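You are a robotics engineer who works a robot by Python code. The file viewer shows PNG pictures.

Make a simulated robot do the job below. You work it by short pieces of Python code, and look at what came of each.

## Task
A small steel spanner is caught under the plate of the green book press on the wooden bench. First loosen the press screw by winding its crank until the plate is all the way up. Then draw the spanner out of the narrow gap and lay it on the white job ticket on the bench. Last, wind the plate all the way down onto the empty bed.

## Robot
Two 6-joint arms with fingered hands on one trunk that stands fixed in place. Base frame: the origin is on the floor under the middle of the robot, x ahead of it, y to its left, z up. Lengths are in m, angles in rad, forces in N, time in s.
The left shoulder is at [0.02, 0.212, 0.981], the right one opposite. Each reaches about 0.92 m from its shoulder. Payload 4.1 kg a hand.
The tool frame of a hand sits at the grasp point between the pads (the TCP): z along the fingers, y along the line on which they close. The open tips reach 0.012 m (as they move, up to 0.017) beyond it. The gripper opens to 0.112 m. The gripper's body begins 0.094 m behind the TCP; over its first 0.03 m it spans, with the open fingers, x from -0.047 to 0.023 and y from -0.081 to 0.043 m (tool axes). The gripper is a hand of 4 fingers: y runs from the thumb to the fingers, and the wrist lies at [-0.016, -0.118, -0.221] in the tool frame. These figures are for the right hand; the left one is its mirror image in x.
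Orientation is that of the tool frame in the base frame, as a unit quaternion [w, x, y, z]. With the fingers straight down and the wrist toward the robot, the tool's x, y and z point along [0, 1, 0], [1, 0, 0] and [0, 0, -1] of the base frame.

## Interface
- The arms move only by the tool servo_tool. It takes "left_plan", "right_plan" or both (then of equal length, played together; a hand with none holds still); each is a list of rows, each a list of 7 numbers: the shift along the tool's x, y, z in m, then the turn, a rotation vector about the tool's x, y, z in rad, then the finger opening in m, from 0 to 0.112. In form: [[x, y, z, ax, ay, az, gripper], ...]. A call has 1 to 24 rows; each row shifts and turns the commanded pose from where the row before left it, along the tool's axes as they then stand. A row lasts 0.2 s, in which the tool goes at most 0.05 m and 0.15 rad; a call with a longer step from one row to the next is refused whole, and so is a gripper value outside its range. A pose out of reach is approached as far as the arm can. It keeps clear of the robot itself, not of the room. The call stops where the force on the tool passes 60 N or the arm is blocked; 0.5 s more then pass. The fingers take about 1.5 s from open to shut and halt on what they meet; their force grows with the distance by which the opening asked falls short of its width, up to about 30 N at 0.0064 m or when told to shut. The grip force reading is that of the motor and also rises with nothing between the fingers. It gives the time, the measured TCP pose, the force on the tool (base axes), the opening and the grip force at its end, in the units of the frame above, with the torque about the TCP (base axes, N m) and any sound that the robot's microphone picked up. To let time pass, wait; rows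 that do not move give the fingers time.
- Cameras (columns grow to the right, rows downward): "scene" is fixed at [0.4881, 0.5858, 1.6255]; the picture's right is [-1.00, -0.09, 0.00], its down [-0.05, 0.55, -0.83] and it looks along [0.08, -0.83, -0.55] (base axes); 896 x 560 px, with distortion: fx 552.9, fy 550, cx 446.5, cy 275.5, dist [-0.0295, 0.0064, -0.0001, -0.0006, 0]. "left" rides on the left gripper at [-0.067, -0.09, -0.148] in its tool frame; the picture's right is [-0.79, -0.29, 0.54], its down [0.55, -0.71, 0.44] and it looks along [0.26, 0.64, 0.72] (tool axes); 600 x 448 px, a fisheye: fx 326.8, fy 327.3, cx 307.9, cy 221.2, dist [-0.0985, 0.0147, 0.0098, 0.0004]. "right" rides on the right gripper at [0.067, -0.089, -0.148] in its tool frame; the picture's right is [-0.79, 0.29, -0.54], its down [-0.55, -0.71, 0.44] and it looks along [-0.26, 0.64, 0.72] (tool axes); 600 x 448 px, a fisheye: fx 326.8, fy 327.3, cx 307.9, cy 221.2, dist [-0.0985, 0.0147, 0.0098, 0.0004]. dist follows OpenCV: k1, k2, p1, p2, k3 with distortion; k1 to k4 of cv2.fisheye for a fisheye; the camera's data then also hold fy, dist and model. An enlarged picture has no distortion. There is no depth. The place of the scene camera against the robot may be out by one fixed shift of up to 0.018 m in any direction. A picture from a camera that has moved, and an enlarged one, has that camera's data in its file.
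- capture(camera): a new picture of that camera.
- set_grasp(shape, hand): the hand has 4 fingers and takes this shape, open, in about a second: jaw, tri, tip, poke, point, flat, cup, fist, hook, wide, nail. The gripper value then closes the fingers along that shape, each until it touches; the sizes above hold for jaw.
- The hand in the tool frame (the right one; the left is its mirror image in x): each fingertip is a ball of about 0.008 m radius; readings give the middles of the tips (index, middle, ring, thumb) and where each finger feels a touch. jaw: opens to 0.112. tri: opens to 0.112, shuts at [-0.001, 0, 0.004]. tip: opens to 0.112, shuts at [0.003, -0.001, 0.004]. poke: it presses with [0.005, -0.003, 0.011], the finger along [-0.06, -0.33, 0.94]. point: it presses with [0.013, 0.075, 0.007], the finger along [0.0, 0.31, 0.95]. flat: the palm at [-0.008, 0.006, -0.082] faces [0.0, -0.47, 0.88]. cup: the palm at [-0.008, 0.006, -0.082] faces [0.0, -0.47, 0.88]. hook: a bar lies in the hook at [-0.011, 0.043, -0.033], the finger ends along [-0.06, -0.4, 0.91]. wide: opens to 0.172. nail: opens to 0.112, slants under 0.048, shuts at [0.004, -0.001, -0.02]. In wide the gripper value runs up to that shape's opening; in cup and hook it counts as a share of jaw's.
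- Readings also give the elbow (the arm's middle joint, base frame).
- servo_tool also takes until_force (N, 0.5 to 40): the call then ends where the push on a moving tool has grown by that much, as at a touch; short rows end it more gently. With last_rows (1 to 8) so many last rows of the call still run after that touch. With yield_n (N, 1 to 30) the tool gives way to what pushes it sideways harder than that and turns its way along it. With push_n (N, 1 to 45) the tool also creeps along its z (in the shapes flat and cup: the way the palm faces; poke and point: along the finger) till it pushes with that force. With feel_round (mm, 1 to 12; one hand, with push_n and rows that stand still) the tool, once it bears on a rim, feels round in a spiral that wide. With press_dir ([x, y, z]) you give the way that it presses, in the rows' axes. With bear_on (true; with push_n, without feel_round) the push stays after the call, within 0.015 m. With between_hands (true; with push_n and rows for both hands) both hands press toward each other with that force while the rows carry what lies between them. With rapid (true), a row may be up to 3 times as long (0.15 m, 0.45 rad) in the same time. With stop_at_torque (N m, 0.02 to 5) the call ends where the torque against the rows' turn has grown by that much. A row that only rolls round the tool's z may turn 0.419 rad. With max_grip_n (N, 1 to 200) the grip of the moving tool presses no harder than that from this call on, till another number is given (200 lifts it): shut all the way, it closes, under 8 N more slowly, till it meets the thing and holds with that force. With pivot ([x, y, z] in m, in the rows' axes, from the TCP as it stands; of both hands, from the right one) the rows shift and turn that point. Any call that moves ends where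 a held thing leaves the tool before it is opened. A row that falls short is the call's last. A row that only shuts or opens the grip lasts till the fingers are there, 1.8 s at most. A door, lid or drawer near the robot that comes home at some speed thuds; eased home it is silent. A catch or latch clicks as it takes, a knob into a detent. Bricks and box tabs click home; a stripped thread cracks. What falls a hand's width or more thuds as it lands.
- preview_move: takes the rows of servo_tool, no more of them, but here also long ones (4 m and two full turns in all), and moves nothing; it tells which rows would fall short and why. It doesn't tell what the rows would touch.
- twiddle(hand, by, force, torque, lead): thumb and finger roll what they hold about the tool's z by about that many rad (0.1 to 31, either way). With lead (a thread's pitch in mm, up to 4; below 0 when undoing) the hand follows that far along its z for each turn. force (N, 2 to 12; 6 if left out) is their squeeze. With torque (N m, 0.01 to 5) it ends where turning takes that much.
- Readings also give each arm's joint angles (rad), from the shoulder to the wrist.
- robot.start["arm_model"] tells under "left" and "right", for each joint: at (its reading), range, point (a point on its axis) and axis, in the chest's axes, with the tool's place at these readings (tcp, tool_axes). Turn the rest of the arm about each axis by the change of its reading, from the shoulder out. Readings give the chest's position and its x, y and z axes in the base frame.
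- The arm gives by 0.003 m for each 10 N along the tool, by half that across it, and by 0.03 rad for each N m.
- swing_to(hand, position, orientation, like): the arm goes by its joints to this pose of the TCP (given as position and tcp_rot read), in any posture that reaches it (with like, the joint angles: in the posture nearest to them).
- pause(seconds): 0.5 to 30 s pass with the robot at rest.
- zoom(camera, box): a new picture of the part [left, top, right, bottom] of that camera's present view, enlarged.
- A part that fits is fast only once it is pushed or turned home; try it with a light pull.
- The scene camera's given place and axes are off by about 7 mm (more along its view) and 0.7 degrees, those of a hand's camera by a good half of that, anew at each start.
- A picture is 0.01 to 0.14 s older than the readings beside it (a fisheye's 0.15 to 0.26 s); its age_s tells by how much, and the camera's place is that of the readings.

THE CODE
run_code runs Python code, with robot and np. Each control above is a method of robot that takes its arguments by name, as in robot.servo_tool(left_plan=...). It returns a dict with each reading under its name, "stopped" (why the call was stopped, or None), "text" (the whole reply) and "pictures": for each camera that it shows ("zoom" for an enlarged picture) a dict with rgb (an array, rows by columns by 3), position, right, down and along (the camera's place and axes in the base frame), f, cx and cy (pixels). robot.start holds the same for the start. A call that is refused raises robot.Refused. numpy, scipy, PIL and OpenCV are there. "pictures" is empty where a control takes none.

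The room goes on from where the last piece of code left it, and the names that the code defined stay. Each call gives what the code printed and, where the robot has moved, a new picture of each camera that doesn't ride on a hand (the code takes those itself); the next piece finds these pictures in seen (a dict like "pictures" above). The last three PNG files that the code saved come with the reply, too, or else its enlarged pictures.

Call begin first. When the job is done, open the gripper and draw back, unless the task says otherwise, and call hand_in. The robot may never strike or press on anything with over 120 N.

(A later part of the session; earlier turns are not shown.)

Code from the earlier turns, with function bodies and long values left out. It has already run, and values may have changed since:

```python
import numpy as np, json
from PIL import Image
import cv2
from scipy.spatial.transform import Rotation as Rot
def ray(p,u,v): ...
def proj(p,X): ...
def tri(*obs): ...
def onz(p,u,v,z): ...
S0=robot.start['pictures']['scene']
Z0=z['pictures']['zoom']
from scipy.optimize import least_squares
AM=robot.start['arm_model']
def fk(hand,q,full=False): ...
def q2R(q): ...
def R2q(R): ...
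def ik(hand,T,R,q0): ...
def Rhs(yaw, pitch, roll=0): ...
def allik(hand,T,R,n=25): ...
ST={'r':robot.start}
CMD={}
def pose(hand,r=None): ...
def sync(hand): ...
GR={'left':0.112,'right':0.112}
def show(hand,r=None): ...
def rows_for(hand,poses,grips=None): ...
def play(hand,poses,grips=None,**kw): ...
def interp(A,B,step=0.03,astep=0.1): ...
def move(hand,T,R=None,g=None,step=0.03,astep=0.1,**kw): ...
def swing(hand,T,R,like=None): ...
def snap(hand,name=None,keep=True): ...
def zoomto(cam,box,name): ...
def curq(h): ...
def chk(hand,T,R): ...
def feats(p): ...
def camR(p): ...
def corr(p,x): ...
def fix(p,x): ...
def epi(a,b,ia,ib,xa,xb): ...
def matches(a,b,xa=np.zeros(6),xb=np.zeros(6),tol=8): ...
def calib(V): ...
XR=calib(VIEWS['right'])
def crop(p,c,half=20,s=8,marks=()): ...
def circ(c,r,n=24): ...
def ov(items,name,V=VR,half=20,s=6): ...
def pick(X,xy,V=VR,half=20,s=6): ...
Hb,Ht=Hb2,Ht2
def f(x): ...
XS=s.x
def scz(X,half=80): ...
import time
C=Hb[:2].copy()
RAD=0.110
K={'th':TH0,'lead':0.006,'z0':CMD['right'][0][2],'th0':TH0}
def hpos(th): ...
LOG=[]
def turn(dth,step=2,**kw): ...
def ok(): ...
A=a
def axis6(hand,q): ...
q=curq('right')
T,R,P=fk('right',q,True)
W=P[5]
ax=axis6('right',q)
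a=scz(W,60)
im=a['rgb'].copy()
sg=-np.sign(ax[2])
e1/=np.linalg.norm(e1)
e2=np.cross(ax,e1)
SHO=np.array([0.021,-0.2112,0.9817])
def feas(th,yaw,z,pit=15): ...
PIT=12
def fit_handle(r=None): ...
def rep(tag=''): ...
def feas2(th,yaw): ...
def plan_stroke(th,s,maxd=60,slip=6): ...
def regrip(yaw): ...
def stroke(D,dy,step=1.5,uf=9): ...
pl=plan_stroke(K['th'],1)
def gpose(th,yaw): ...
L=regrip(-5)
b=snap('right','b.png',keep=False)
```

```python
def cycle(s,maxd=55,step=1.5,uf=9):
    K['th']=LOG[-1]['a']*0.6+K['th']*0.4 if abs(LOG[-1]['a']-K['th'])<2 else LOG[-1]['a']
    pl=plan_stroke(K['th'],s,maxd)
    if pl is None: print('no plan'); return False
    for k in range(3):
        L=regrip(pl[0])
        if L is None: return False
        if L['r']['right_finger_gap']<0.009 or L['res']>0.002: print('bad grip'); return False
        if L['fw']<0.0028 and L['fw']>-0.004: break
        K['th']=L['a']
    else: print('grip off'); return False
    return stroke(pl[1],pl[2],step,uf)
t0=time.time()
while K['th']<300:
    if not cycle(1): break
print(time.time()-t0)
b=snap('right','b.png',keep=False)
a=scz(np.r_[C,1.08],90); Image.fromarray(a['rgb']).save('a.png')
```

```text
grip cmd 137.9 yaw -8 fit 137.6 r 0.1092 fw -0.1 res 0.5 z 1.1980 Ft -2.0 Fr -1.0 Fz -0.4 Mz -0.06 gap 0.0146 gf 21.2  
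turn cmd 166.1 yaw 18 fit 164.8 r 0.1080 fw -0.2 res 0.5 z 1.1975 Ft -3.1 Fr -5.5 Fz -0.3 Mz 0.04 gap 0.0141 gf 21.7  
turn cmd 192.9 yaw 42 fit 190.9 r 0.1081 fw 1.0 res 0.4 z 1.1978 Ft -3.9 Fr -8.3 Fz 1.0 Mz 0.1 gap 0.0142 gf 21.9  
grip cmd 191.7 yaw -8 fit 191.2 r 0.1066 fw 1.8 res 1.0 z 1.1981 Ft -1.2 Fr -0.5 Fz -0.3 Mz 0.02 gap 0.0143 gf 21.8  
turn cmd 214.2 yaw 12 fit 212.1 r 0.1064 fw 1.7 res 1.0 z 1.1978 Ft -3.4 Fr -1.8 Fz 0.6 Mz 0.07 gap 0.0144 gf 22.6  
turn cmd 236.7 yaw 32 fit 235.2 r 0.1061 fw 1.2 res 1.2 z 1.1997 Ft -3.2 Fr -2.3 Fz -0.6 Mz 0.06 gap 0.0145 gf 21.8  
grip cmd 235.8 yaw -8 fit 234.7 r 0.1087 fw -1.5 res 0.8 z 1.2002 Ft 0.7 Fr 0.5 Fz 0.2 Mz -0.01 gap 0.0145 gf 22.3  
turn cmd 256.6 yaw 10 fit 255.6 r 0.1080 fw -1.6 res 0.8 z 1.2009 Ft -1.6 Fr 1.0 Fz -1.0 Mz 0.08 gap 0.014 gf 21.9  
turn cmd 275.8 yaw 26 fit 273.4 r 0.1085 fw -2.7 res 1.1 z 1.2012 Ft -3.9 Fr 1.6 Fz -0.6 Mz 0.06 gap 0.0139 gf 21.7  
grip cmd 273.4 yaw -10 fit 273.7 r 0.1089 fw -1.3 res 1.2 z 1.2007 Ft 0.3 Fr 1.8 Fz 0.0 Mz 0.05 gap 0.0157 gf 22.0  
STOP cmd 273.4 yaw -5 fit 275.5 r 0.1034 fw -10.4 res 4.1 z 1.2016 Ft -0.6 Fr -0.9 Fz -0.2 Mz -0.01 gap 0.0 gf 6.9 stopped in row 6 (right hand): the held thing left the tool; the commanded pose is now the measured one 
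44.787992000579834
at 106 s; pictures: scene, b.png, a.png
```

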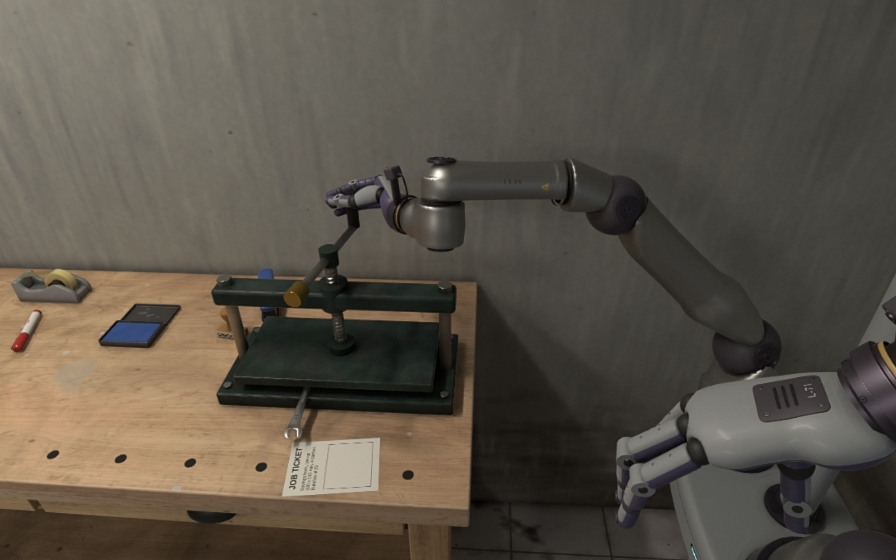

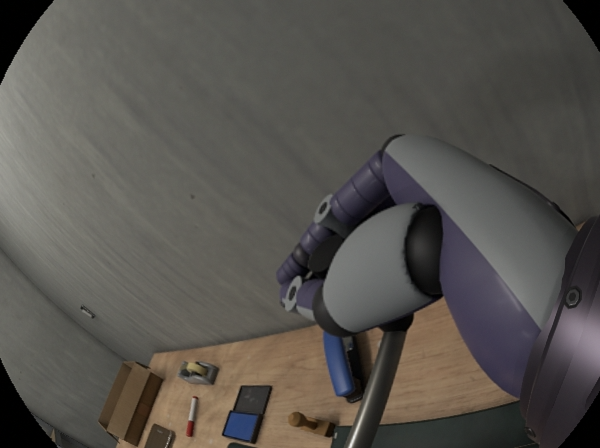

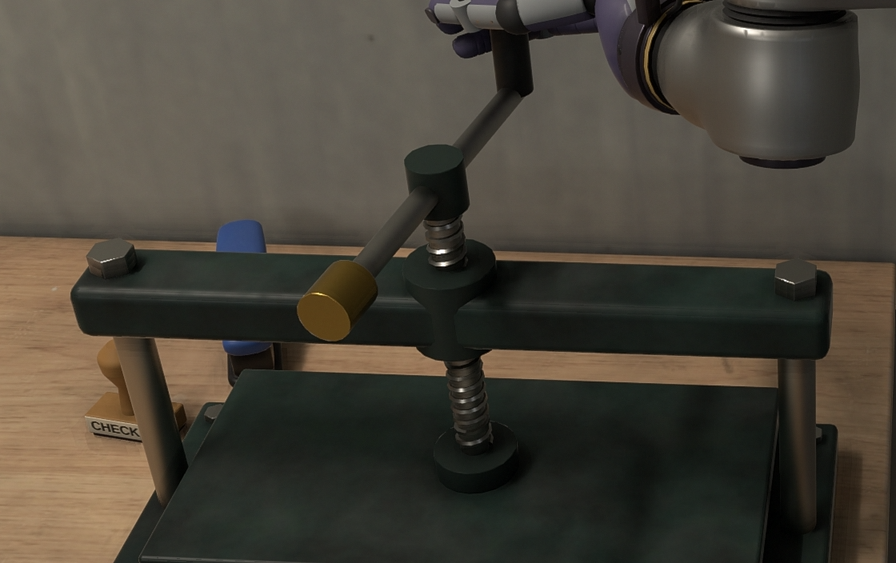

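```python
def zonline(p,u,v,xy):
    zs=np.linspace(-0.05,0.08,1301)+1.155
    P=proj(p,np.c_[np.tile(xy,(len(zs),1)),zs]); i=np.argmin(np.linalg.norm(P-[u,v],axis=1)); return zs[i],P[i]-[u,v]
print('start',zonline(fix(Z0,XS),429,91,Hb[:2]),'now',zonline(a,434,156,Hb[:2]))
br=onz(a,326,316,1.141+0.0035); print('brass end',br,np.degrees(np.arctan2(*(br[:2]-Hb[:2])[::-1]))+180)
G=[l for l in LOG if isinstance(l,dict) and l['res']<0.0015]
cs=np.array([l['c'] for l in G]+[Ht[:2]])
s=least_squares(lambda c:np.linalg.norm(cs-c,axis=1)-0.110,C); print(s.x,s.fun*1e3)
T,R=pose('right'); print(T,R)
b=snap('right',keep=False); zoomto('right',[250,190,430,370],'b.png');
```

```text
start (np.float64(1.1579), array([-0.7615,  0.0635])) now (np.float64(1.1626), array([-0.5124,  0.0526]))
brass end [ 0.7749 -0.0668  1.1445] 260.1859168759112
[ 0.7558 -0.19  ] [-0.5079  0.8179  0.7505 -0.3089  0.0766 -0.0748  0.6811 -0.8262 -0.8676
 -1.428   1.2211 -0.045  -0.2954  0.0866 -2.0031]
[ 0.7717 -0.2987  1.2013] [[ 0.2065 -0.079   0.9752]
 [-0.011  -0.9969 -0.0784]
 [ 0.9784  0.0054 -0.2068]]
at 107 s; pictures: scene, b.png
```

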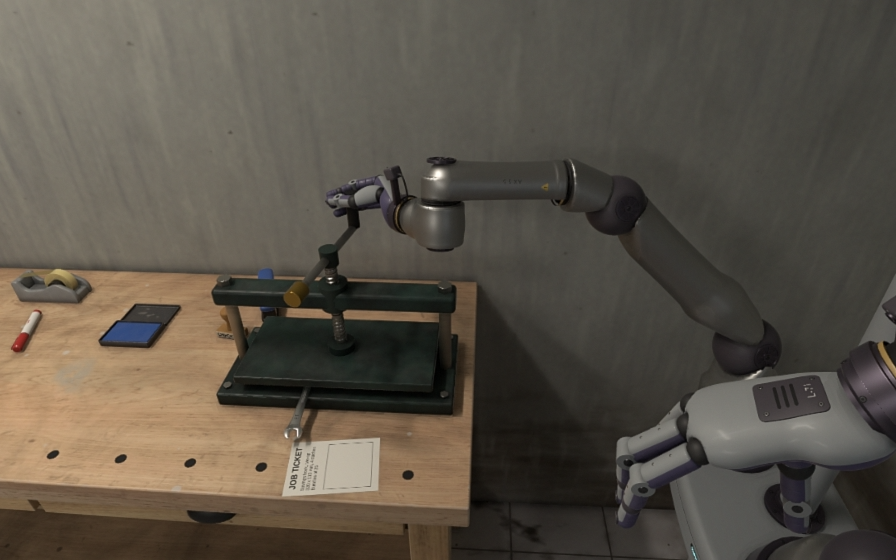

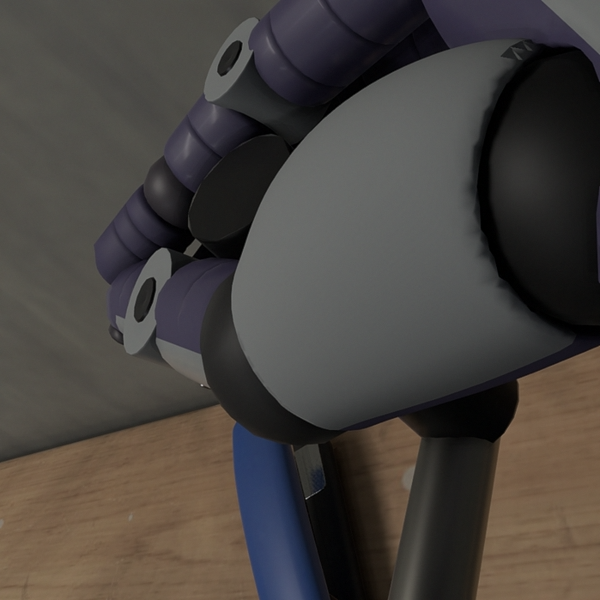

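```python
C=np.array([0.7552,-0.1903]); LEAD=0.008
def yawf(th): return 22+6*np.cos(np.radians(th-30))
def alpha(th,s):
    y=np.radians(yawf(th)); t=s*np.array([-np.sin(np.radians(th)),np.cos(np.radians(th))])
    return np.degrees(np.arctan2(t@[np.sin(y),-np.cos(y)],t@[np.cos(y),np.sin(y)]))
PAR=dict(deep=-0.024,ap=125,apfar=125,pit=12,dz=-0.014)
def phase(th,s):
    al=alpha(th,s); ap=PAR['apfar'] if (s<0 and al>0) else PAR['ap']
    return 'F' if abs(al)<40 else ('P' if abs(al)>ap else 'L')
def relpose(th,fw,y,yaw=None):
    yaw=yawf(th) if yaw is None else yaw
    yr=np.radians(yaw); H=C+RAD*np.array([np.cos(np.radians(th)),np.sin(np.radians(th))])
    T=H-fw*np.array([np.cos(yr),np.sin(yr)])-y*np.array([np.sin(yr),-np.cos(yr)])
    return np.r_[T,1.2103+LEAD*(th-60)/360+PAR['dz']],Rhs(yaw,PAR['pit'])
def rel(th,s,ph):
    al=alpha(th,s)
    if ph=='F': return 0.016,0.0,0.008
    if ph=='P': return PAR['deep'],0.0,0.008
    b=np.radians(np.clip(abs(al),40,100))
    return 0.003+0.0185*np.cos(b),np.sign(al)*(-0.023+0.0185*np.sin(b)),0.030
def frep(tag=''):
    r=ST['r']; a=K['th']; F=np.array(r.get('right_mean force',r['right_ft_force'])); er=np.array([np.cos(np.radians(a)),np.sin(np.radians(a)),0]); et=np.array([-er[1],er[0],0])
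    snd=[l for l in r['text'].split('\n') if any(w in l.lower() for w in ['sound','hear','microph','click','thud'])]
    tch=[None if t is None else tuple(int(round(x*1e3)) for x in t) for t in r.get('right_touch',[])]
    print(f"{tag}{K['ph']} th {a:.1f} Ft {F@et:.1f} Fr {F@er:.1f} Fz {F[2]:.1f} gap {r['right_finger_gap']} gf {r['right_gripper_force']} err {np.round((pose('right')[0]-CMD['right'][0])*1e3,1)}",tch,r['stopped'] or '',snd or '')
    return F
def transit(ph,s):
    th=K['th']; fw,y,g=rel(th,s,ph)
    if GR['right']<0.02: play('right',[CMD['right']],0.030)
    if ph=='L' and K['ph']=='F': pass
    elif 'P' in (ph,K['ph']):
        r=move('right',*relpose(th,fw,0.0),step=0.005,until_force=9)
        if r['stopped']: return False
    r=move('right',*relpose(th,fw,y),step=0.005,until_force=9)
    if r['stopped']: return False
    if g<0.02: play('right',[CMD['right']],g,max_grip_n=200)
    K['ph']=ph; frep('to '); return True
def th_now(s,ths):
    T=pose('right')[0]; c=np.linspace(ths[0]-s*3,ths[-1],200)
    return c[np.argmin([np.linalg.norm((relpose(t,*rel(t,s,K['ph'])[:2])[0]-T)[:2]) for t in c])]
def wind(target,step=2,uf=9,chunk=12):
    s=int(np.sign(target-K['th']))
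    while s*(target-K['th'])>0.01:
        ph=phase(K['th']+s*step,s)
        if ph!=K['ph'] and not transit(ph,s): frep('TRANSIT STOP '); return False
        ths=[]; t=K['th']
        while len(ths)<chunk and s*(target-t)>0.01 and phase(t+s*step,s)==ph:
            t=t+s*min(step,abs(target-t)); ths.append(t)
        r=play('right',[relpose(t,*rel(t,s,ph)[:2]) for t in ths],until_force=uf)
        if r['stopped']:
            K['th']=th_now(s,ths); frep('STOP '); return False
        K['th']=ths[-1]; F=frep()
        if np.linalg.norm(F)>15: return False
    return True
q=curq('right'); mx=0
for th in range(256,1700,12):
    ph=phase(th,1); T,R=relpose(th,*rel(th,1,ph)[:2]); q,e=ik('right',T,R,q); d=np.linalg.norm(T+R@[-0.0165,-0.118,-0.2214]-SHO)
    if e>1e-4 or d>0.657 or q[5]>-0.25: print(th,ph,round(d,4),q,e)
play('right',[CMD['right']],0.04)
r=move('right',*relpose(256,0.016,0,-5),step=0.005,until_force=6); show('right')
if not r['stopped']:
    r=move('right',*relpose(256,0.016,0),step=0.005,until_force=6); play('right',[CMD['right']],0.008,max_grip_n=200); show('right')
    K.update(th=256,ph='F'); print(alpha(256,1))
b=snap('right','b.png',keep=False)
```

```text
right t 110.9 pos [0.7112, -0.2958, 1.2006] F [-0.8, 0.3, -0.2] M [0.01, 0.01, 0.01] gap 0.0406 gf 0.1 stop None
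right t 114.1 pos [0.7126, -0.3034, 1.1993] F [0.1, -0.3, -1.4] M [0.01, 0.0, -0.01] gap 0.0067 gf 0.1 stop None
31.832049777246016
at 115 s; pictures: scene, b.png
```

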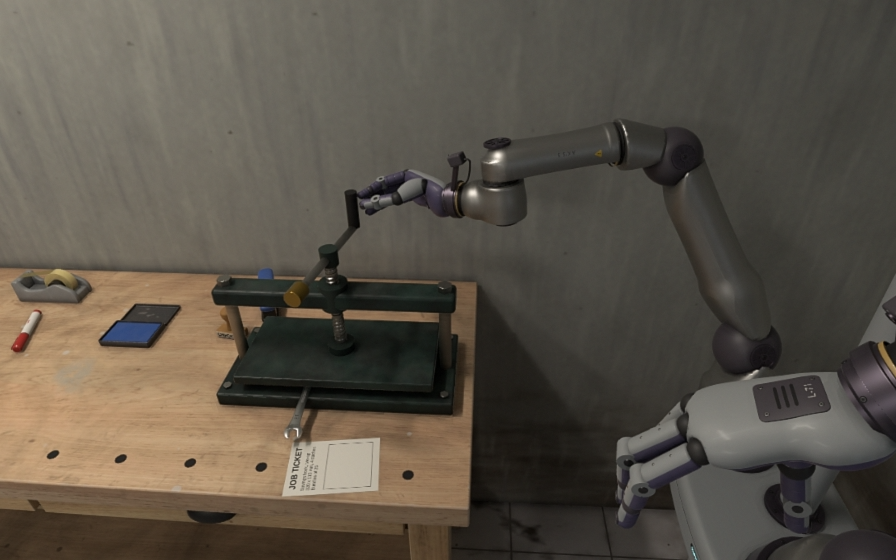

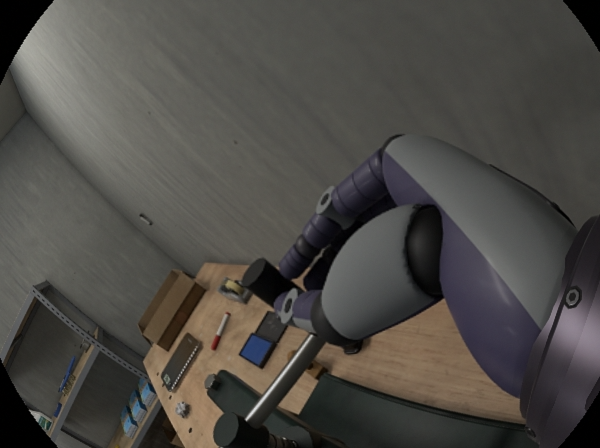

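```python
print(wind(375))
b=snap('right','b.png',keep=False)
a=scz(np.r_[C,1.15],70); Image.fromarray(a['rgb']).save('a.png')
```

```text
F th 280.0 Ft -2.6 Fr 1.4 Fz -0.3 gap 0.0109 gf 5.0 err [-2.4 -0.  -0.4] [(8, 7, 8), None, None, (1, -8, 8)]  
F th 304.0 Ft -1.8 Fr 2.1 Fz -0.3 gap 0.0064 gf 0.5 err [-2.5 -0.9  0.3] [(7, 7, 8), None, None, (1, -8, 10)]  
STOP F th 325.6 Ft -0.6 Fr -0.2 Fz 0.5 gap 0.0099 gf 0.0 err [0. 0. 0.] [(8, 6, 8), None, None, None] stopped in row 12 (right hand): the held thing left the tool; the commanded pose is now the measured one 
False
at 124 s; pictures: scene, b.png, a.png
```

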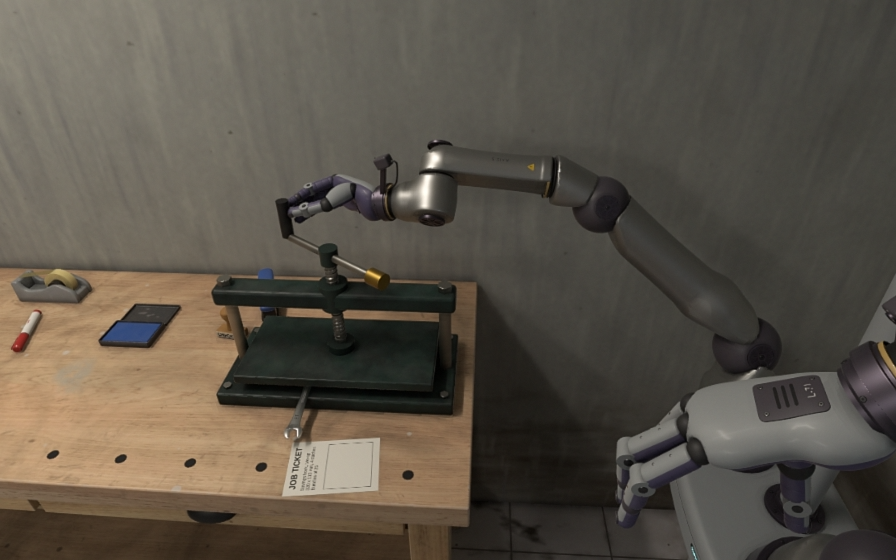

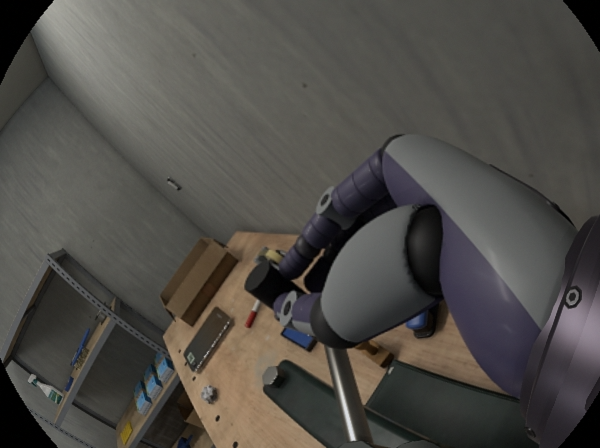

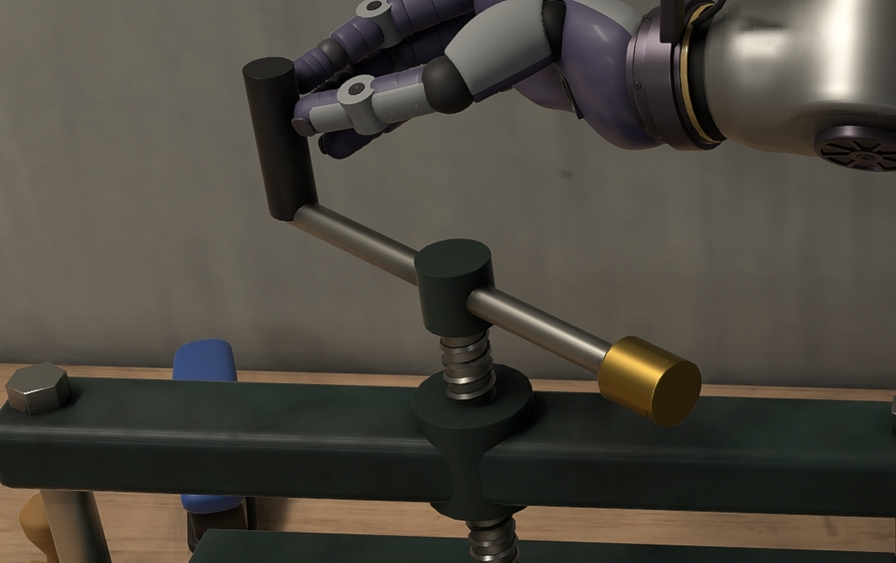

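```python
def wind2(target,**kw):
    for i in range(6):
        if wind(target,**kw): return True
        r=ST['r']
        if not (r['stopped'] and 'held thing left' in r['stopped'] and 'right_touch' in r): return False
    return False
print(wind2(400))
b=snap('right','b.png',keep=False)
a=scz(np.r_[C,1.15],70); Image.fromarray(a['rgb']).save('a.png')
```

```text
F th 333.6 Ft -2.7 Fr 0.6 Fz -0.4 gap 0.0092 gf 0.0 err [-2.5 -0.9  0.1] [(8, 8, 8), None, None, None]  
to L th 333.6 Ft -2.1 Fr -0.1 Fz -0.2 gap 0.0322 gf 0.1 err [-1.9 -1.   0.6] [(9, 19, 8), None, None, None]  
L th 357.6 Ft -3.3 Fr -0.4 Fz 0.0 gap 0.0303 gf 0.0 err [-0.3 -1.4 -0.5] [(8, 18, 6), None, None, None]  
L th 381.6 Ft -2.6 Fr 0.7 Fz 0.7 gap 0.0313 gf 0.1 err [0.  0.2 0.9] [(8, 16, 4), None, None, None]  
L th 400.0 Ft -2.8 Fr 0.7 Fz 1.0 gap 0.0304 gf 0.0 err [-0.5  0.4  0.3] [(8, 17, 0), (-11, 16, 4), None, None]  
True
at 136 s; pictures: scene, b.png, a.png
```

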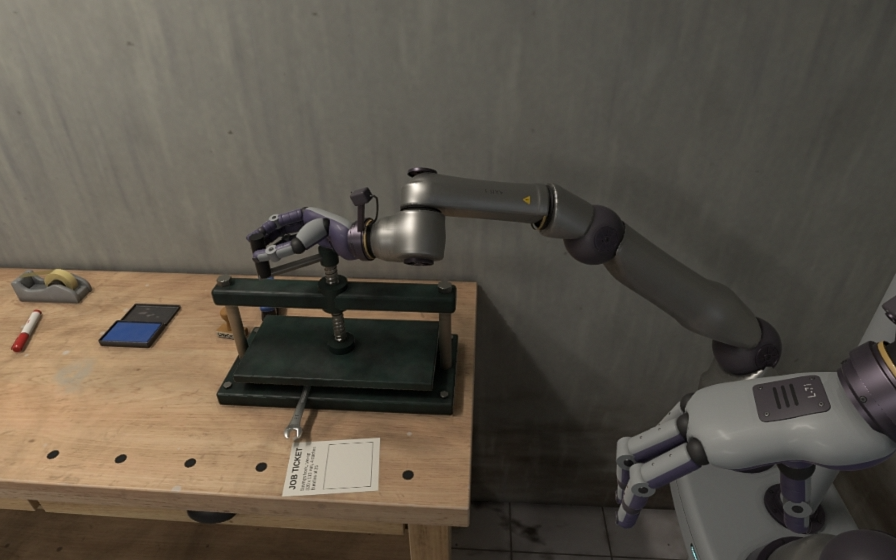

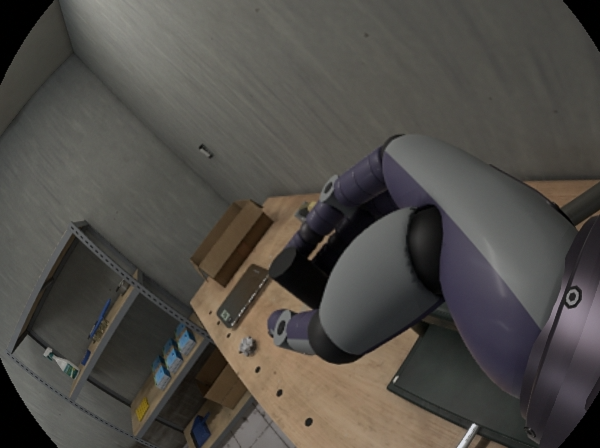

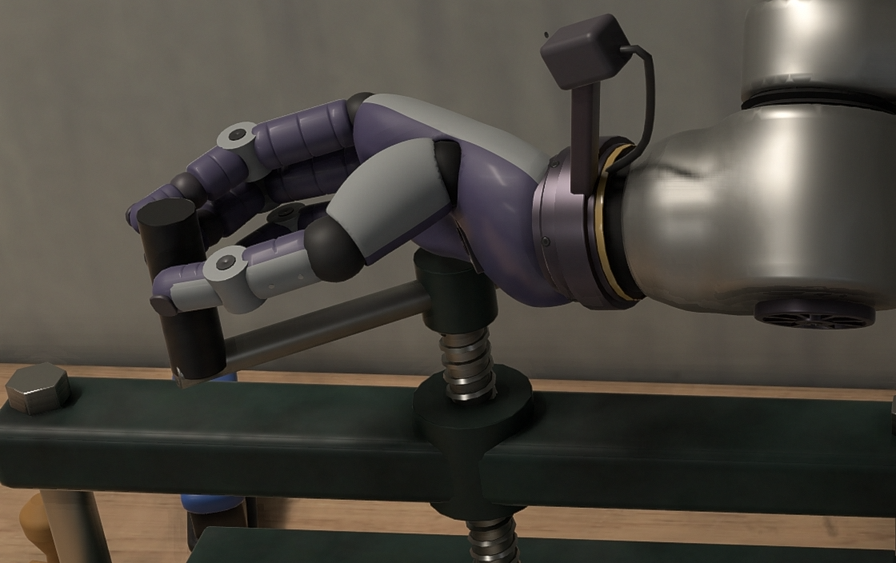

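```python
print(wind2(470))
b=snap('right','b.png',keep=False)
a=scz(np.r_[C,1.15],70); Image.fromarray(a['rgb']).save('a.png')
```

```text
L th 422.0 Ft -3.0 Fr -0.7 Fz -0.4 gap 0.0306 gf 0.1 err [ 0.5 -0.2  0.2] [(8, 16, 1), (-10, 16, 4), None, None]  
to P th 422.0 Ft -0.2 Fr 0.1 Fz -0.2 gap 0.0073 gf 0.1 err [-1.   1.2 -1.4] []  
P th 446.0 Ft -2.5 Fr -1.3 Fz 0.3 gap 0.0093 gf 0.1 err [1.2 0.5 1.5] [None, None, (-31, 11, -9), None]  
P th 470.0 Ft -2.1 Fr -2.4 Fz -0.3 gap 0.0092 gf 0.0 err [ 2.2 -0.2  0.8] [None, None, (-30, 8, -4), None]  
True
at 148 s; pictures: scene, b.png, a.png
```

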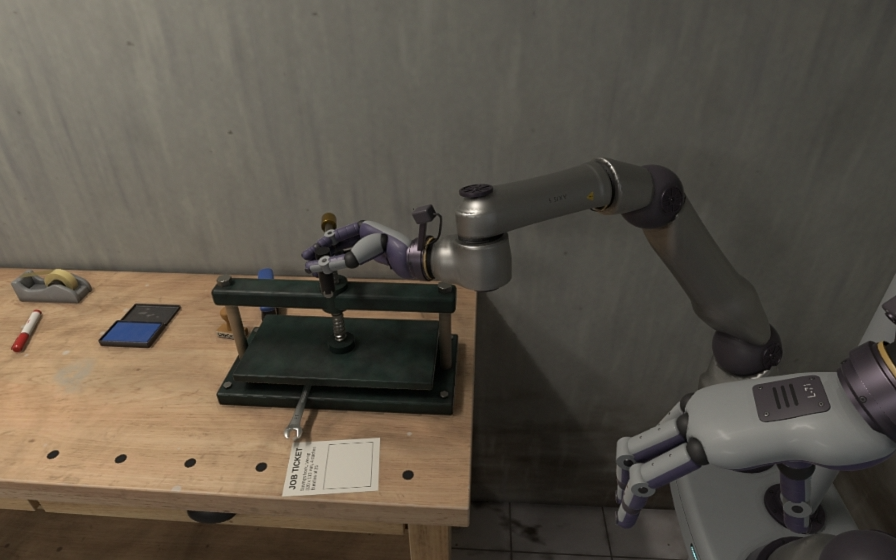

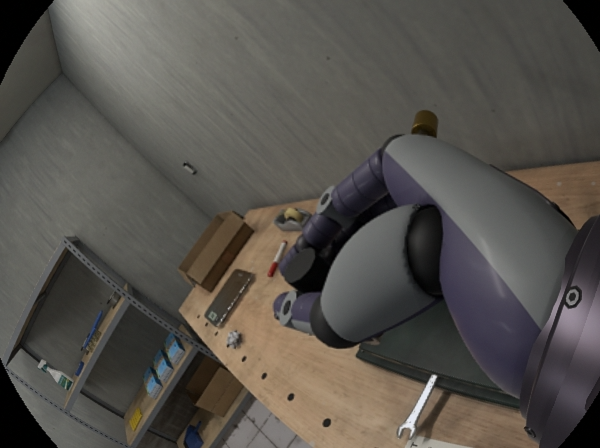

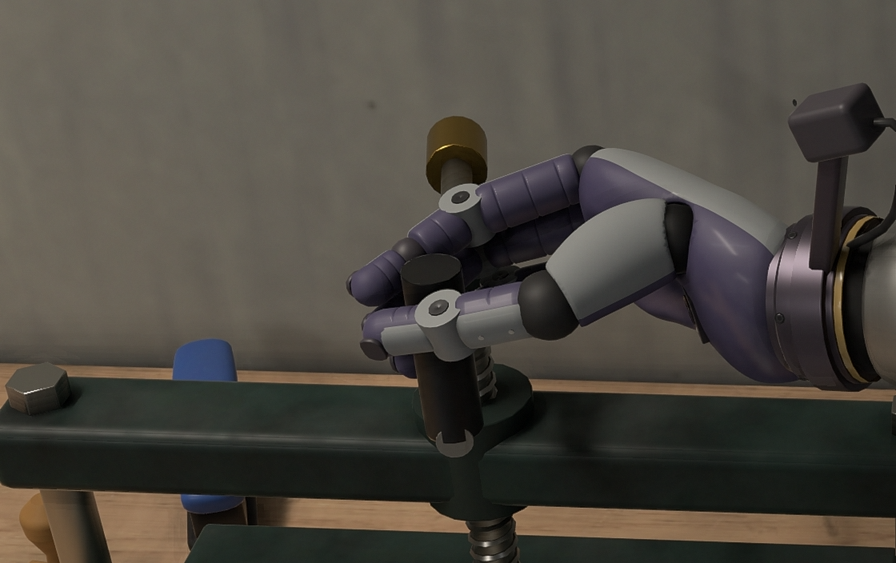

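```python
print(wind2(640))
b=snap('right','b.png',keep=False)
a=scz(np.r_[C,1.05],110); Image.fromarray(a['rgb']).save('a.png')
```

```text
P th 494.0 Ft -2.9 Fr 4.2 Fz -0.3 gap 0.0079 gf 0.1 err [0.9 3.1 0.1] [None, None, (-29, 7, -4), (-1, -14, -11)]  
P th 518.0 Ft -2.5 Fr 2.3 Fz -0.6 gap 0.0088 gf 0.0 err [-0.9  2.1  0.7] [None, None, None, (0, -13, -16)]  
P th 522.0 Ft -3.5 Fr 2.9 Fz 0.5 gap 0.0084 gf 0.0 err [-0.5  1.8  0.2] [None, None, None, (-1, -15, -16)]  
to L th 522.0 Ft -2.5 Fr 1.0 Fz 0.5 gap 0.0299 gf 0.2 err [-0.4  2.5  1.4] [None, None, None, (0, -20, 4)]  
L th 546.0 Ft -2.3 Fr 1.6 Fz 0.1 gap 0.0285 gf 0.1 err [-1.7 -0.1  1.6] [None, None, None, (0, -16, 3)]  
L th 570.0 Ft -2.2 Fr -0.7 Fz -0.2 gap 0.0302 gf 0.1 err [-0.   1.2  1.3] [None, None, None, (0, -19, 5)]  
L th 594.0 Ft -3.4 Fr -1.3 Fz 0.2 gap 0.0292 gf 0.0 err [-1.3  0.6  1. ] [None, None, None, (2, -19, 9)]  
L th 606.0 Ft -2.3 Fr 0.6 Fz -0.8 gap 0.0297 gf 0.0 err [-1.4  0.8 -0.2] [None, None, None, (2, -19, 9)]  
to F th 606.0 Ft -0.7 Fr 0.1 Fz 0.3 gap 0.0146 gf 4.6 err [-0.4 -0.6  1.6] [(8, 7, 8), None, None, (1, -9, 8)]  
F th 630.0 Ft -2.8 Fr 1.0 Fz 0.1 gap 0.0091 gf 5.5 err [-2.6 -1.   1.8] [(8, 6, 8), None, None, (2, -5, 8)]  
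F th 640.0 Ft -2.8 Fr 1.0 Fz -0.2 gap 0.0077 gf 1.0 err [-1.6  0.2  1.3] [(9, 7, 9), None, None, (1, -9, 10)]  
True
at 175 s; pictures: scene, b.png, a.png
```

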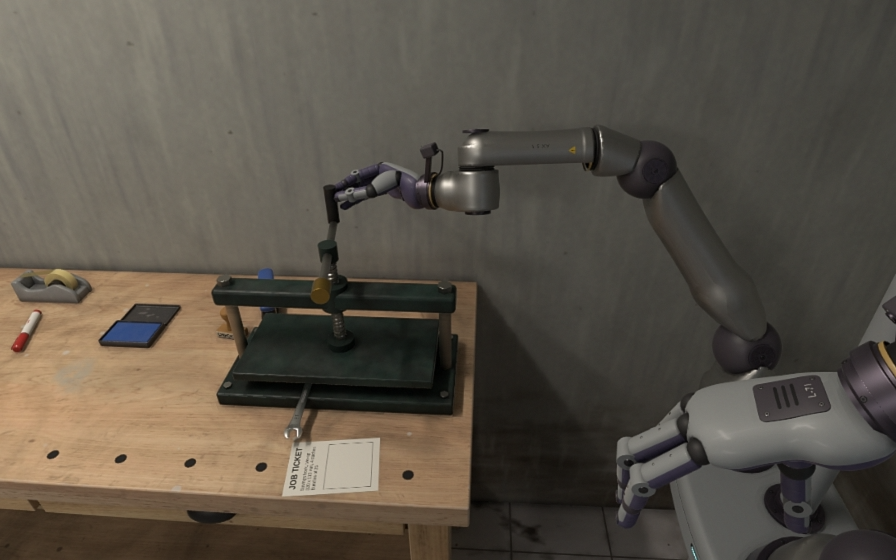

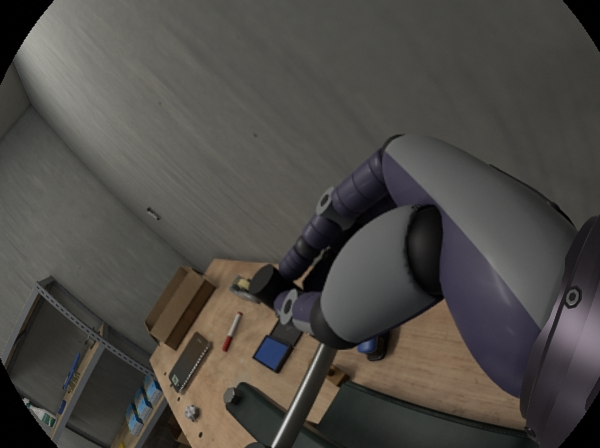

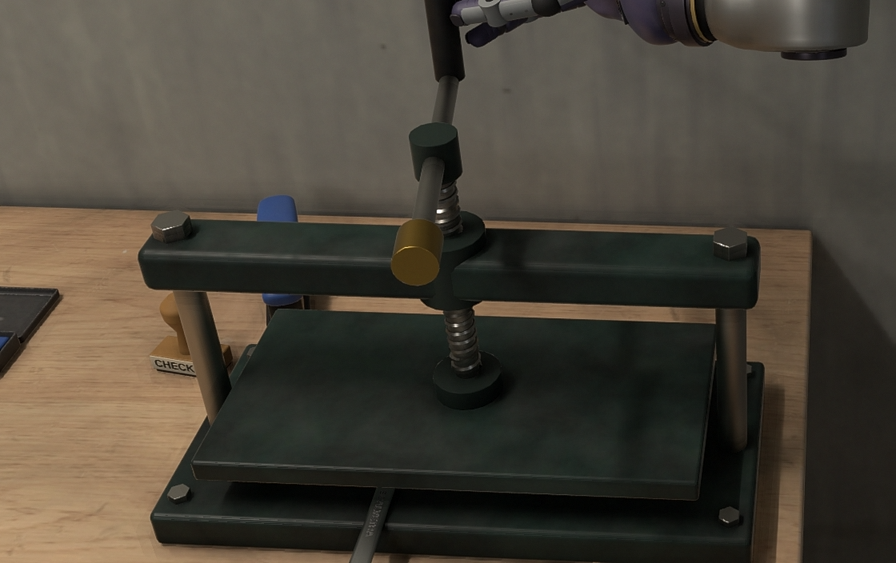

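```python
zz=zonline(a,434,133,Hb[:2]); print(zz,(zz[0]-1.1579)/580*360)
if abs(zz[0]-1.1708)<0.003:
    print(wind2(1000))
    b=snap('right','b.png',keep=False)
    a=scz(np.r_[C,1.05],110); Image.fromarray(a['rgb']).save('a.png')
```

```text
(np.float64(1.1701000000000001), array([-0.9382,  0.112 ])) 0.0075724137931035785
F th 664.0 Ft -3.3 Fr 0.9 Fz 1.2 gap 0.0074 gf 0.3 err [-1.3 -1.8  1.1] [(8, 7, 8), None, None, (2, -7, 8)]  
F th 688.0 Ft -2.3 Fr 1.6 Fz 0.3 gap 0.0078 gf 0.7 err [-2.7 -2.2  0.3] [(8, 9, 11), (-10, 6, 9), None, None]  
F th 694.0 Ft -2.4 Fr 0.7 Fz 1.0 gap 0.0077 gf 0.3 err [-0.9  0.5  0.9] [(8, 9, 10), (-10, 6, 10), None, (1, -8, 8)]  
to L th 694.0 Ft -0.3 Fr 0.6 Fz -0.2 gap 0.0318 gf 0.0 err [-1.7 -1.1  0.5] [(9, 19, 8), None, None, None]  
L th 718.0 Ft -2.6 Fr -0.2 Fz -0.3 gap 0.0319 gf 0.0 err [-1.3 -0.4  0.4] [(8, 17, 6), None, None, None]  
L th 742.0 Ft -2.5 Fr 0.6 Fz 0.1 gap 0.0313 gf 0.0 err [-0.9 -0.4  0.6] [(8, 16, 4), (-10, 17, 7), None, None]  
L th 766.0 Ft -3.5 Fr 0.3 Fz 0.4 gap 0.0309 gf 0.1 err [ 0.1  0.8 -0.2] [(8, 17, 3), (-11, 17, 5), None, None]  
L th 782.0 Ft -3.7 Fr 0.0 Fz 0.3 gap 0.0309 gf 0.1 err [0.1 1.4 0.1] [(8, 16, 1), (-11, 18, 4), None, None]  
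to P th 782.0 Ft -0.3 Fr -0.2 Fz 0.2 gap 0.0094 gf 6.1 err [1.1 1.2 0.5] [None, None, (-31, 10, -11), None]  
STOP P th 781.9 Ft 0.5 Fr 0.5 Fz 0.1 gap 0.0077 gf 0.0 err [0. 0. 0.] [] stopped in row 2 (right hand): the held thing left the tool; the commanded pose is now the measured one 
False
at 200 s; pictures: scene, b.png, a.png
```

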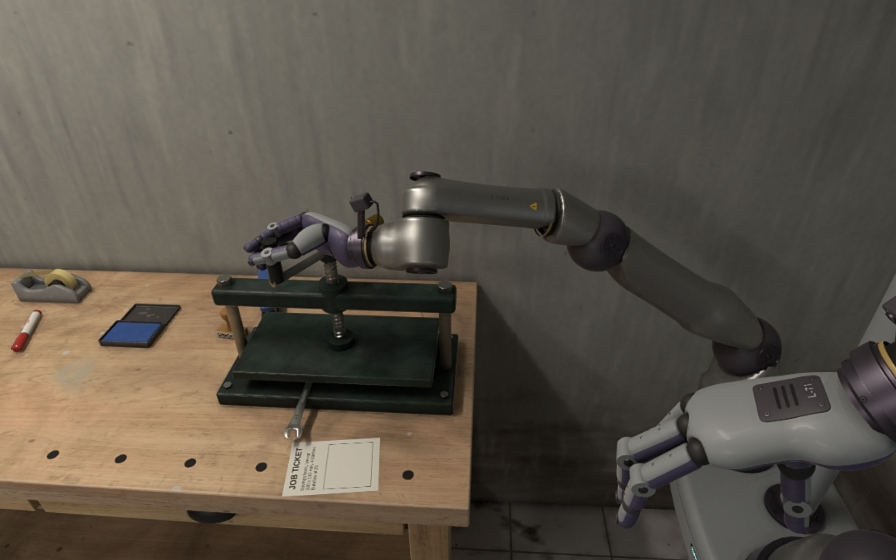

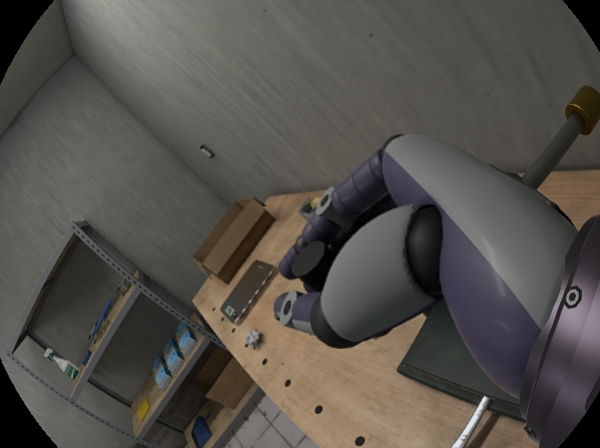

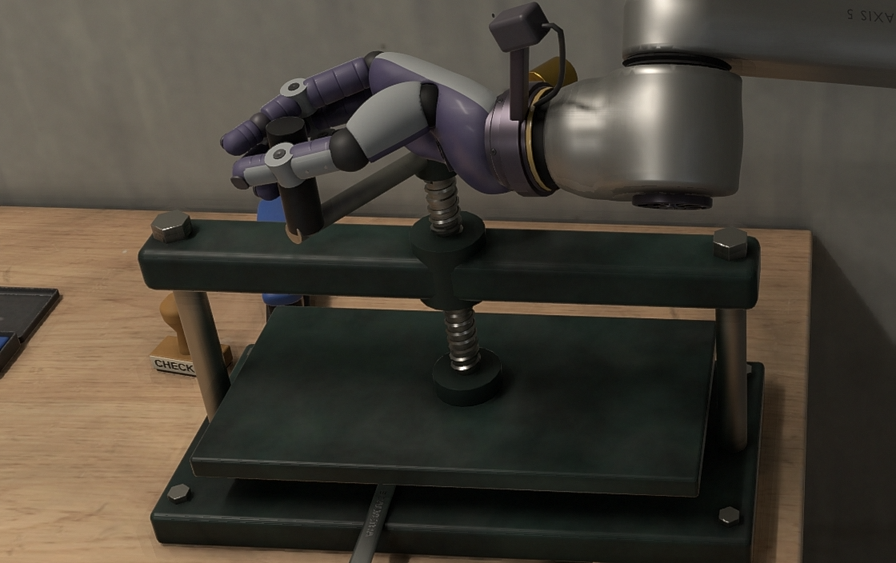

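```python
PAR['deep']=-0.026
def wind2(target,**kw):
    for i in range(8):
        if wind(target,**kw): return True
        r=ST['r']
        if not (r['stopped'] and 'held thing left' in r['stopped'] and ('right_touch' in r or K['ph']=='P')): return False
    return False
print(wind2(1000))
b=snap('right','b.png',keep=False)
a=scz(np.r_[C,1.05],110); Image.fromarray(a['rgb']).save('a.png')
```

```text
P th 805.9 Ft -1.6 Fr -0.3 Fz -0.3 gap 0.0086 gf 0.0 err [ 0.2 -0.1  0.1] [None, None, (-30, 12, -10), None]  
P th 829.9 Ft -2.9 Fr -1.6 Fz -1.0 gap 0.0086 gf 0.1 err [ 0.8  1.  -0.3] [None, None, (-30, 9, -5), None]  
P th 853.9 Ft -3.5 Fr 3.0 Fz 0.2 gap 0.0085 gf 0.1 err [-0.5  3.7  0.3] [None, None, (-30, 7, -3), (-1, -14, -12)]  
P th 877.9 Ft -2.7 Fr 4.1 Fz -0.1 gap 0.0069 gf 0.1 err [-1.7  2.2 -0.8] [None, None, None, (0, -14, -19)]  
P th 881.9 Ft -3.4 Fr 4.1 Fz -1.2 gap 0.0087 gf 0.0 err [-1.2  1.1 -0.3] [None, None, None, (0, -15, -18)]  
to L th 881.9 Ft -2.9 Fr 2.5 Fz -0.5 gap 0.0321 gf 0.0 err [-0.6  0.6  0.1] [None, None, None, (0, -21, 4)]  
L th 905.9 Ft -2.6 Fr 2.0 Fz -0.8 gap 0.0305 gf 0.1 err [ 0.3  0.1 -0.4] [None, None, None, (-1, -17, 3)]  
L th 929.9 Ft -3.0 Fr -0.9 Fz -0.2 gap 0.0314 gf 0.1 err [ 0.1 -0.6  0.2] [None, None, None, (0, -18, 5)]  
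L th 953.9 Ft -2.7 Fr -0.3 Fz 0.2 gap 0.0295 gf 0.0 err [-1.8  0.6  0.2] [None, None, None, (1, -18, 8)]  
L th 965.9 Ft -3.3 Fr -0.7 Fz -1.2 gap 0.0294 gf 0.0 err [-1.  -0.2  1. ] [None, None, None, (0, -19, 9)]  
to F th 965.9 Ft -0.7 Fr 0.7 Fz 0.0 gap 0.0111 gf 5.0 err [-1.4  0.2 -0.6] [(8, 7, 9), None, None, (2, -7, 8)]  
F th 989.9 Ft -1.8 Fr 1.2 Fz -0.5 gap 0.0071 gf 0.3 err [-2.  -0.9  2.1] [(8, 6, 9), None, None, (0, -8, 8)]  
F th 1000.0 Ft -2.2 Fr 0.3 Fz -0.2 gap 0.0069 gf 0.2 err [-1.2 -0.6  1.1] [(8, 6, 9), None, None, (0, -8, 10)]  
True
at 234 s; pictures: scene, b.png, a.png
```

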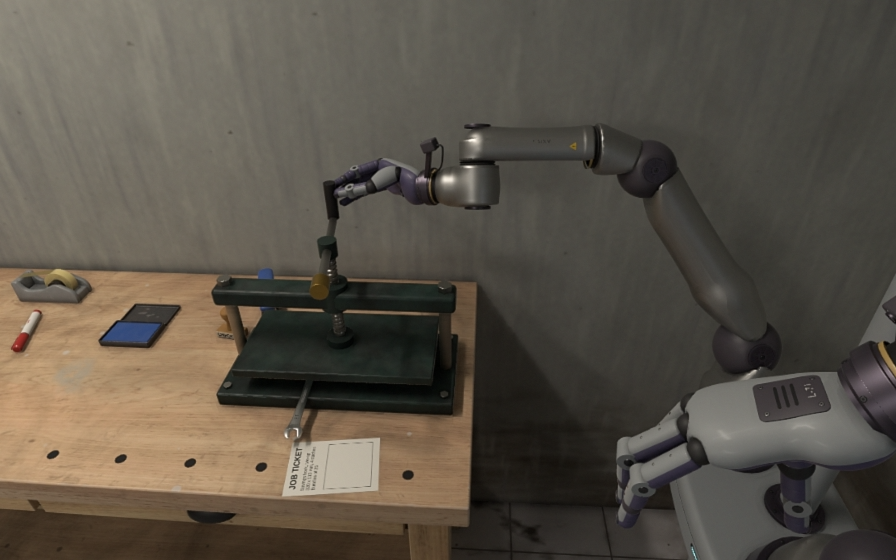

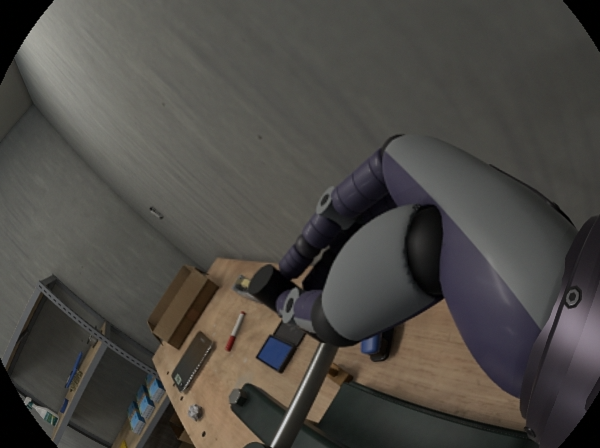

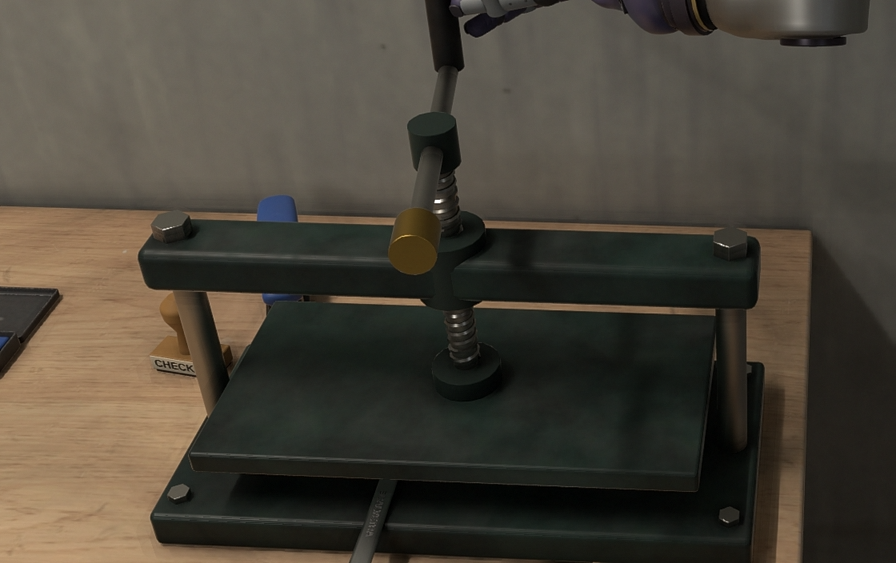

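```python
print(zonline(a,432,123,Hb[:2]))
def reach(th0,th1):
    s=int(np.sign(th1-th0)); out=[]
    for th in np.arange(th0,th1,s*4):
        T,R=relpose(th,*rel(th,s,phase(th,s))[:2]); out.append((np.linalg.norm(T+R@[-0.0165,-0.118,-0.2214]-SHO),th))
    return max(out)
print(reach(1000,1360),reach(1360,1720),reach(1720,2080))
print(wind2(1360))
b=snap('right','b.png',keep=False)
a=scz(np.r_[C,1.05],110); Image.fromarray(a['rgb']).save('a.png')
```

```text
(np.float64(1.1776), array([-0.3053,  0.075 ]))
(np.float64(0.6428280977868571), np.int64(1096)) (np.float64(0.6461982623520306), np.int64(1456)) (np.float64(0.6496494633487343), np.int64(1816))
F th 1024.0 Ft -3.9 Fr -0.8 Fz -1.2 gap 0.007 gf 0.2 err [-1.1 -1.2  0.8] [(8, 7, 8), None, None, (-1, -8, 9)]  
F th 1048.0 Ft -2.7 Fr -0.7 Fz 0.8 gap 0.0067 gf 0.9 err [-0.8 -1.8  1.1] [(8, 8, 9), (-10, 6, 10), None, (1, -6, 8)]  
F th 1054.0 Ft -2.5 Fr 0.2 Fz -0.1 gap 0.0067 gf 0.3 err [-0.5 -0.9  0.3] [(8, 8, 8), (-10, 8, 11), None, (1, -7, 9)]  
to L th 1054.0 Ft -0.4 Fr -0.5 Fz 0.5 gap 0.0311 gf 0.0 err [-0.2 -0.9  0.2] [(10, 17, 8), None, None, None]  
L th 1078.0 Ft -2.7 Fr -1.0 Fz -0.4 gap 0.031 gf 0.0 err [-0.4 -0.6  1.1] [(8, 16, 6), None, None, None]  
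L th 1102.0 Ft -3.2 Fr 0.1 Fz -0.8 gap 0.031 gf 0.1 err [-0.4  0.1  0.5] [(8, 17, 4), (-11, 16, 7), None, None]  
L th 1126.0 Ft -2.3 Fr 0.2 Fz -0.5 gap 0.0311 gf 0.1 err [0.9 1.1 1. ] [(8, 16, 2), (-11, 17, 3), None, None]  
L th 1142.0 Ft -3.1 Fr -0.5 Fz -0.9 gap 0.0309 gf 0.0 err [ 1.4 -0.6  0.1] [(7, 16, 1), (-10, 17, 4), None, None]  
to P th 1142.0 Ft -0.2 Fr 0.4 Fz -0.1 gap 0.0093 gf 0.1 err [-0.5 -0.9  0.9] [(6, 11, -19), None, None, (2, -10, -22)]  
P th 1166.0 Ft -1.5 Fr -0.9 Fz -0.4 gap 0.0065 gf 0.0 err [-0.8  1.8 -0.1] [None, None, (-31, 12, -10), None]  
P th 1190.0 Ft -2.7 Fr -1.5 Fz 0.8 gap 0.0065 gf 0.1 err [0.4 1.3 0.6] [None, None, (-30, 9, -4), None]  
P th 1214.0 Ft -3.4 Fr 3.8 Fz -0.9 gap 0.0069 gf 0.1 err [-0.2  2.6  0.2] [None, None, (-30, 7, -3), (-1, -13, -10)]  
P th 1238.0 Ft -3.4 Fr 3.5 Fz -0.8 gap 0.0075 gf 0.0 err [-0.6  2.5  0.7] [None, None, None, (1, -15, -19)]  
P th 1242.0 Ft -2.4 Fr 4.5 Fz 0.4 gap 0.0075 gf 0.1 err [-2.9  2.7  0.1] [None, None, None, (0, -15, -18)]  
to L th 1242.0 Ft -2.4 Fr 2.9 Fz 0.1 gap 0.0314 gf 0.0 err [-1.1  0.7  0.5] [None, None, None, (0, -21, 3)]  
L th 1266.0 Ft -6.1 Fr 0.9 Fz 1.4 gap 0.0314 gf 0.2 err [-0.7  3.   0.3] [None, None, None, (1, -21, 4)]  
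STOP L th 1265.0 Ft -14.2 Fr 1.4 Fz 2.6 gap 0.0303 gf 0.0 err [0. 0. 0.] [None, None, None, (1, -21, 4)] stopped in row 4 (right hand): the force on the tool changed by as much as was asked; the commanded pose now lies on the row's line, as far along as the tool got 
False
at 278 s; pictures: scene, b.png, a.png
```

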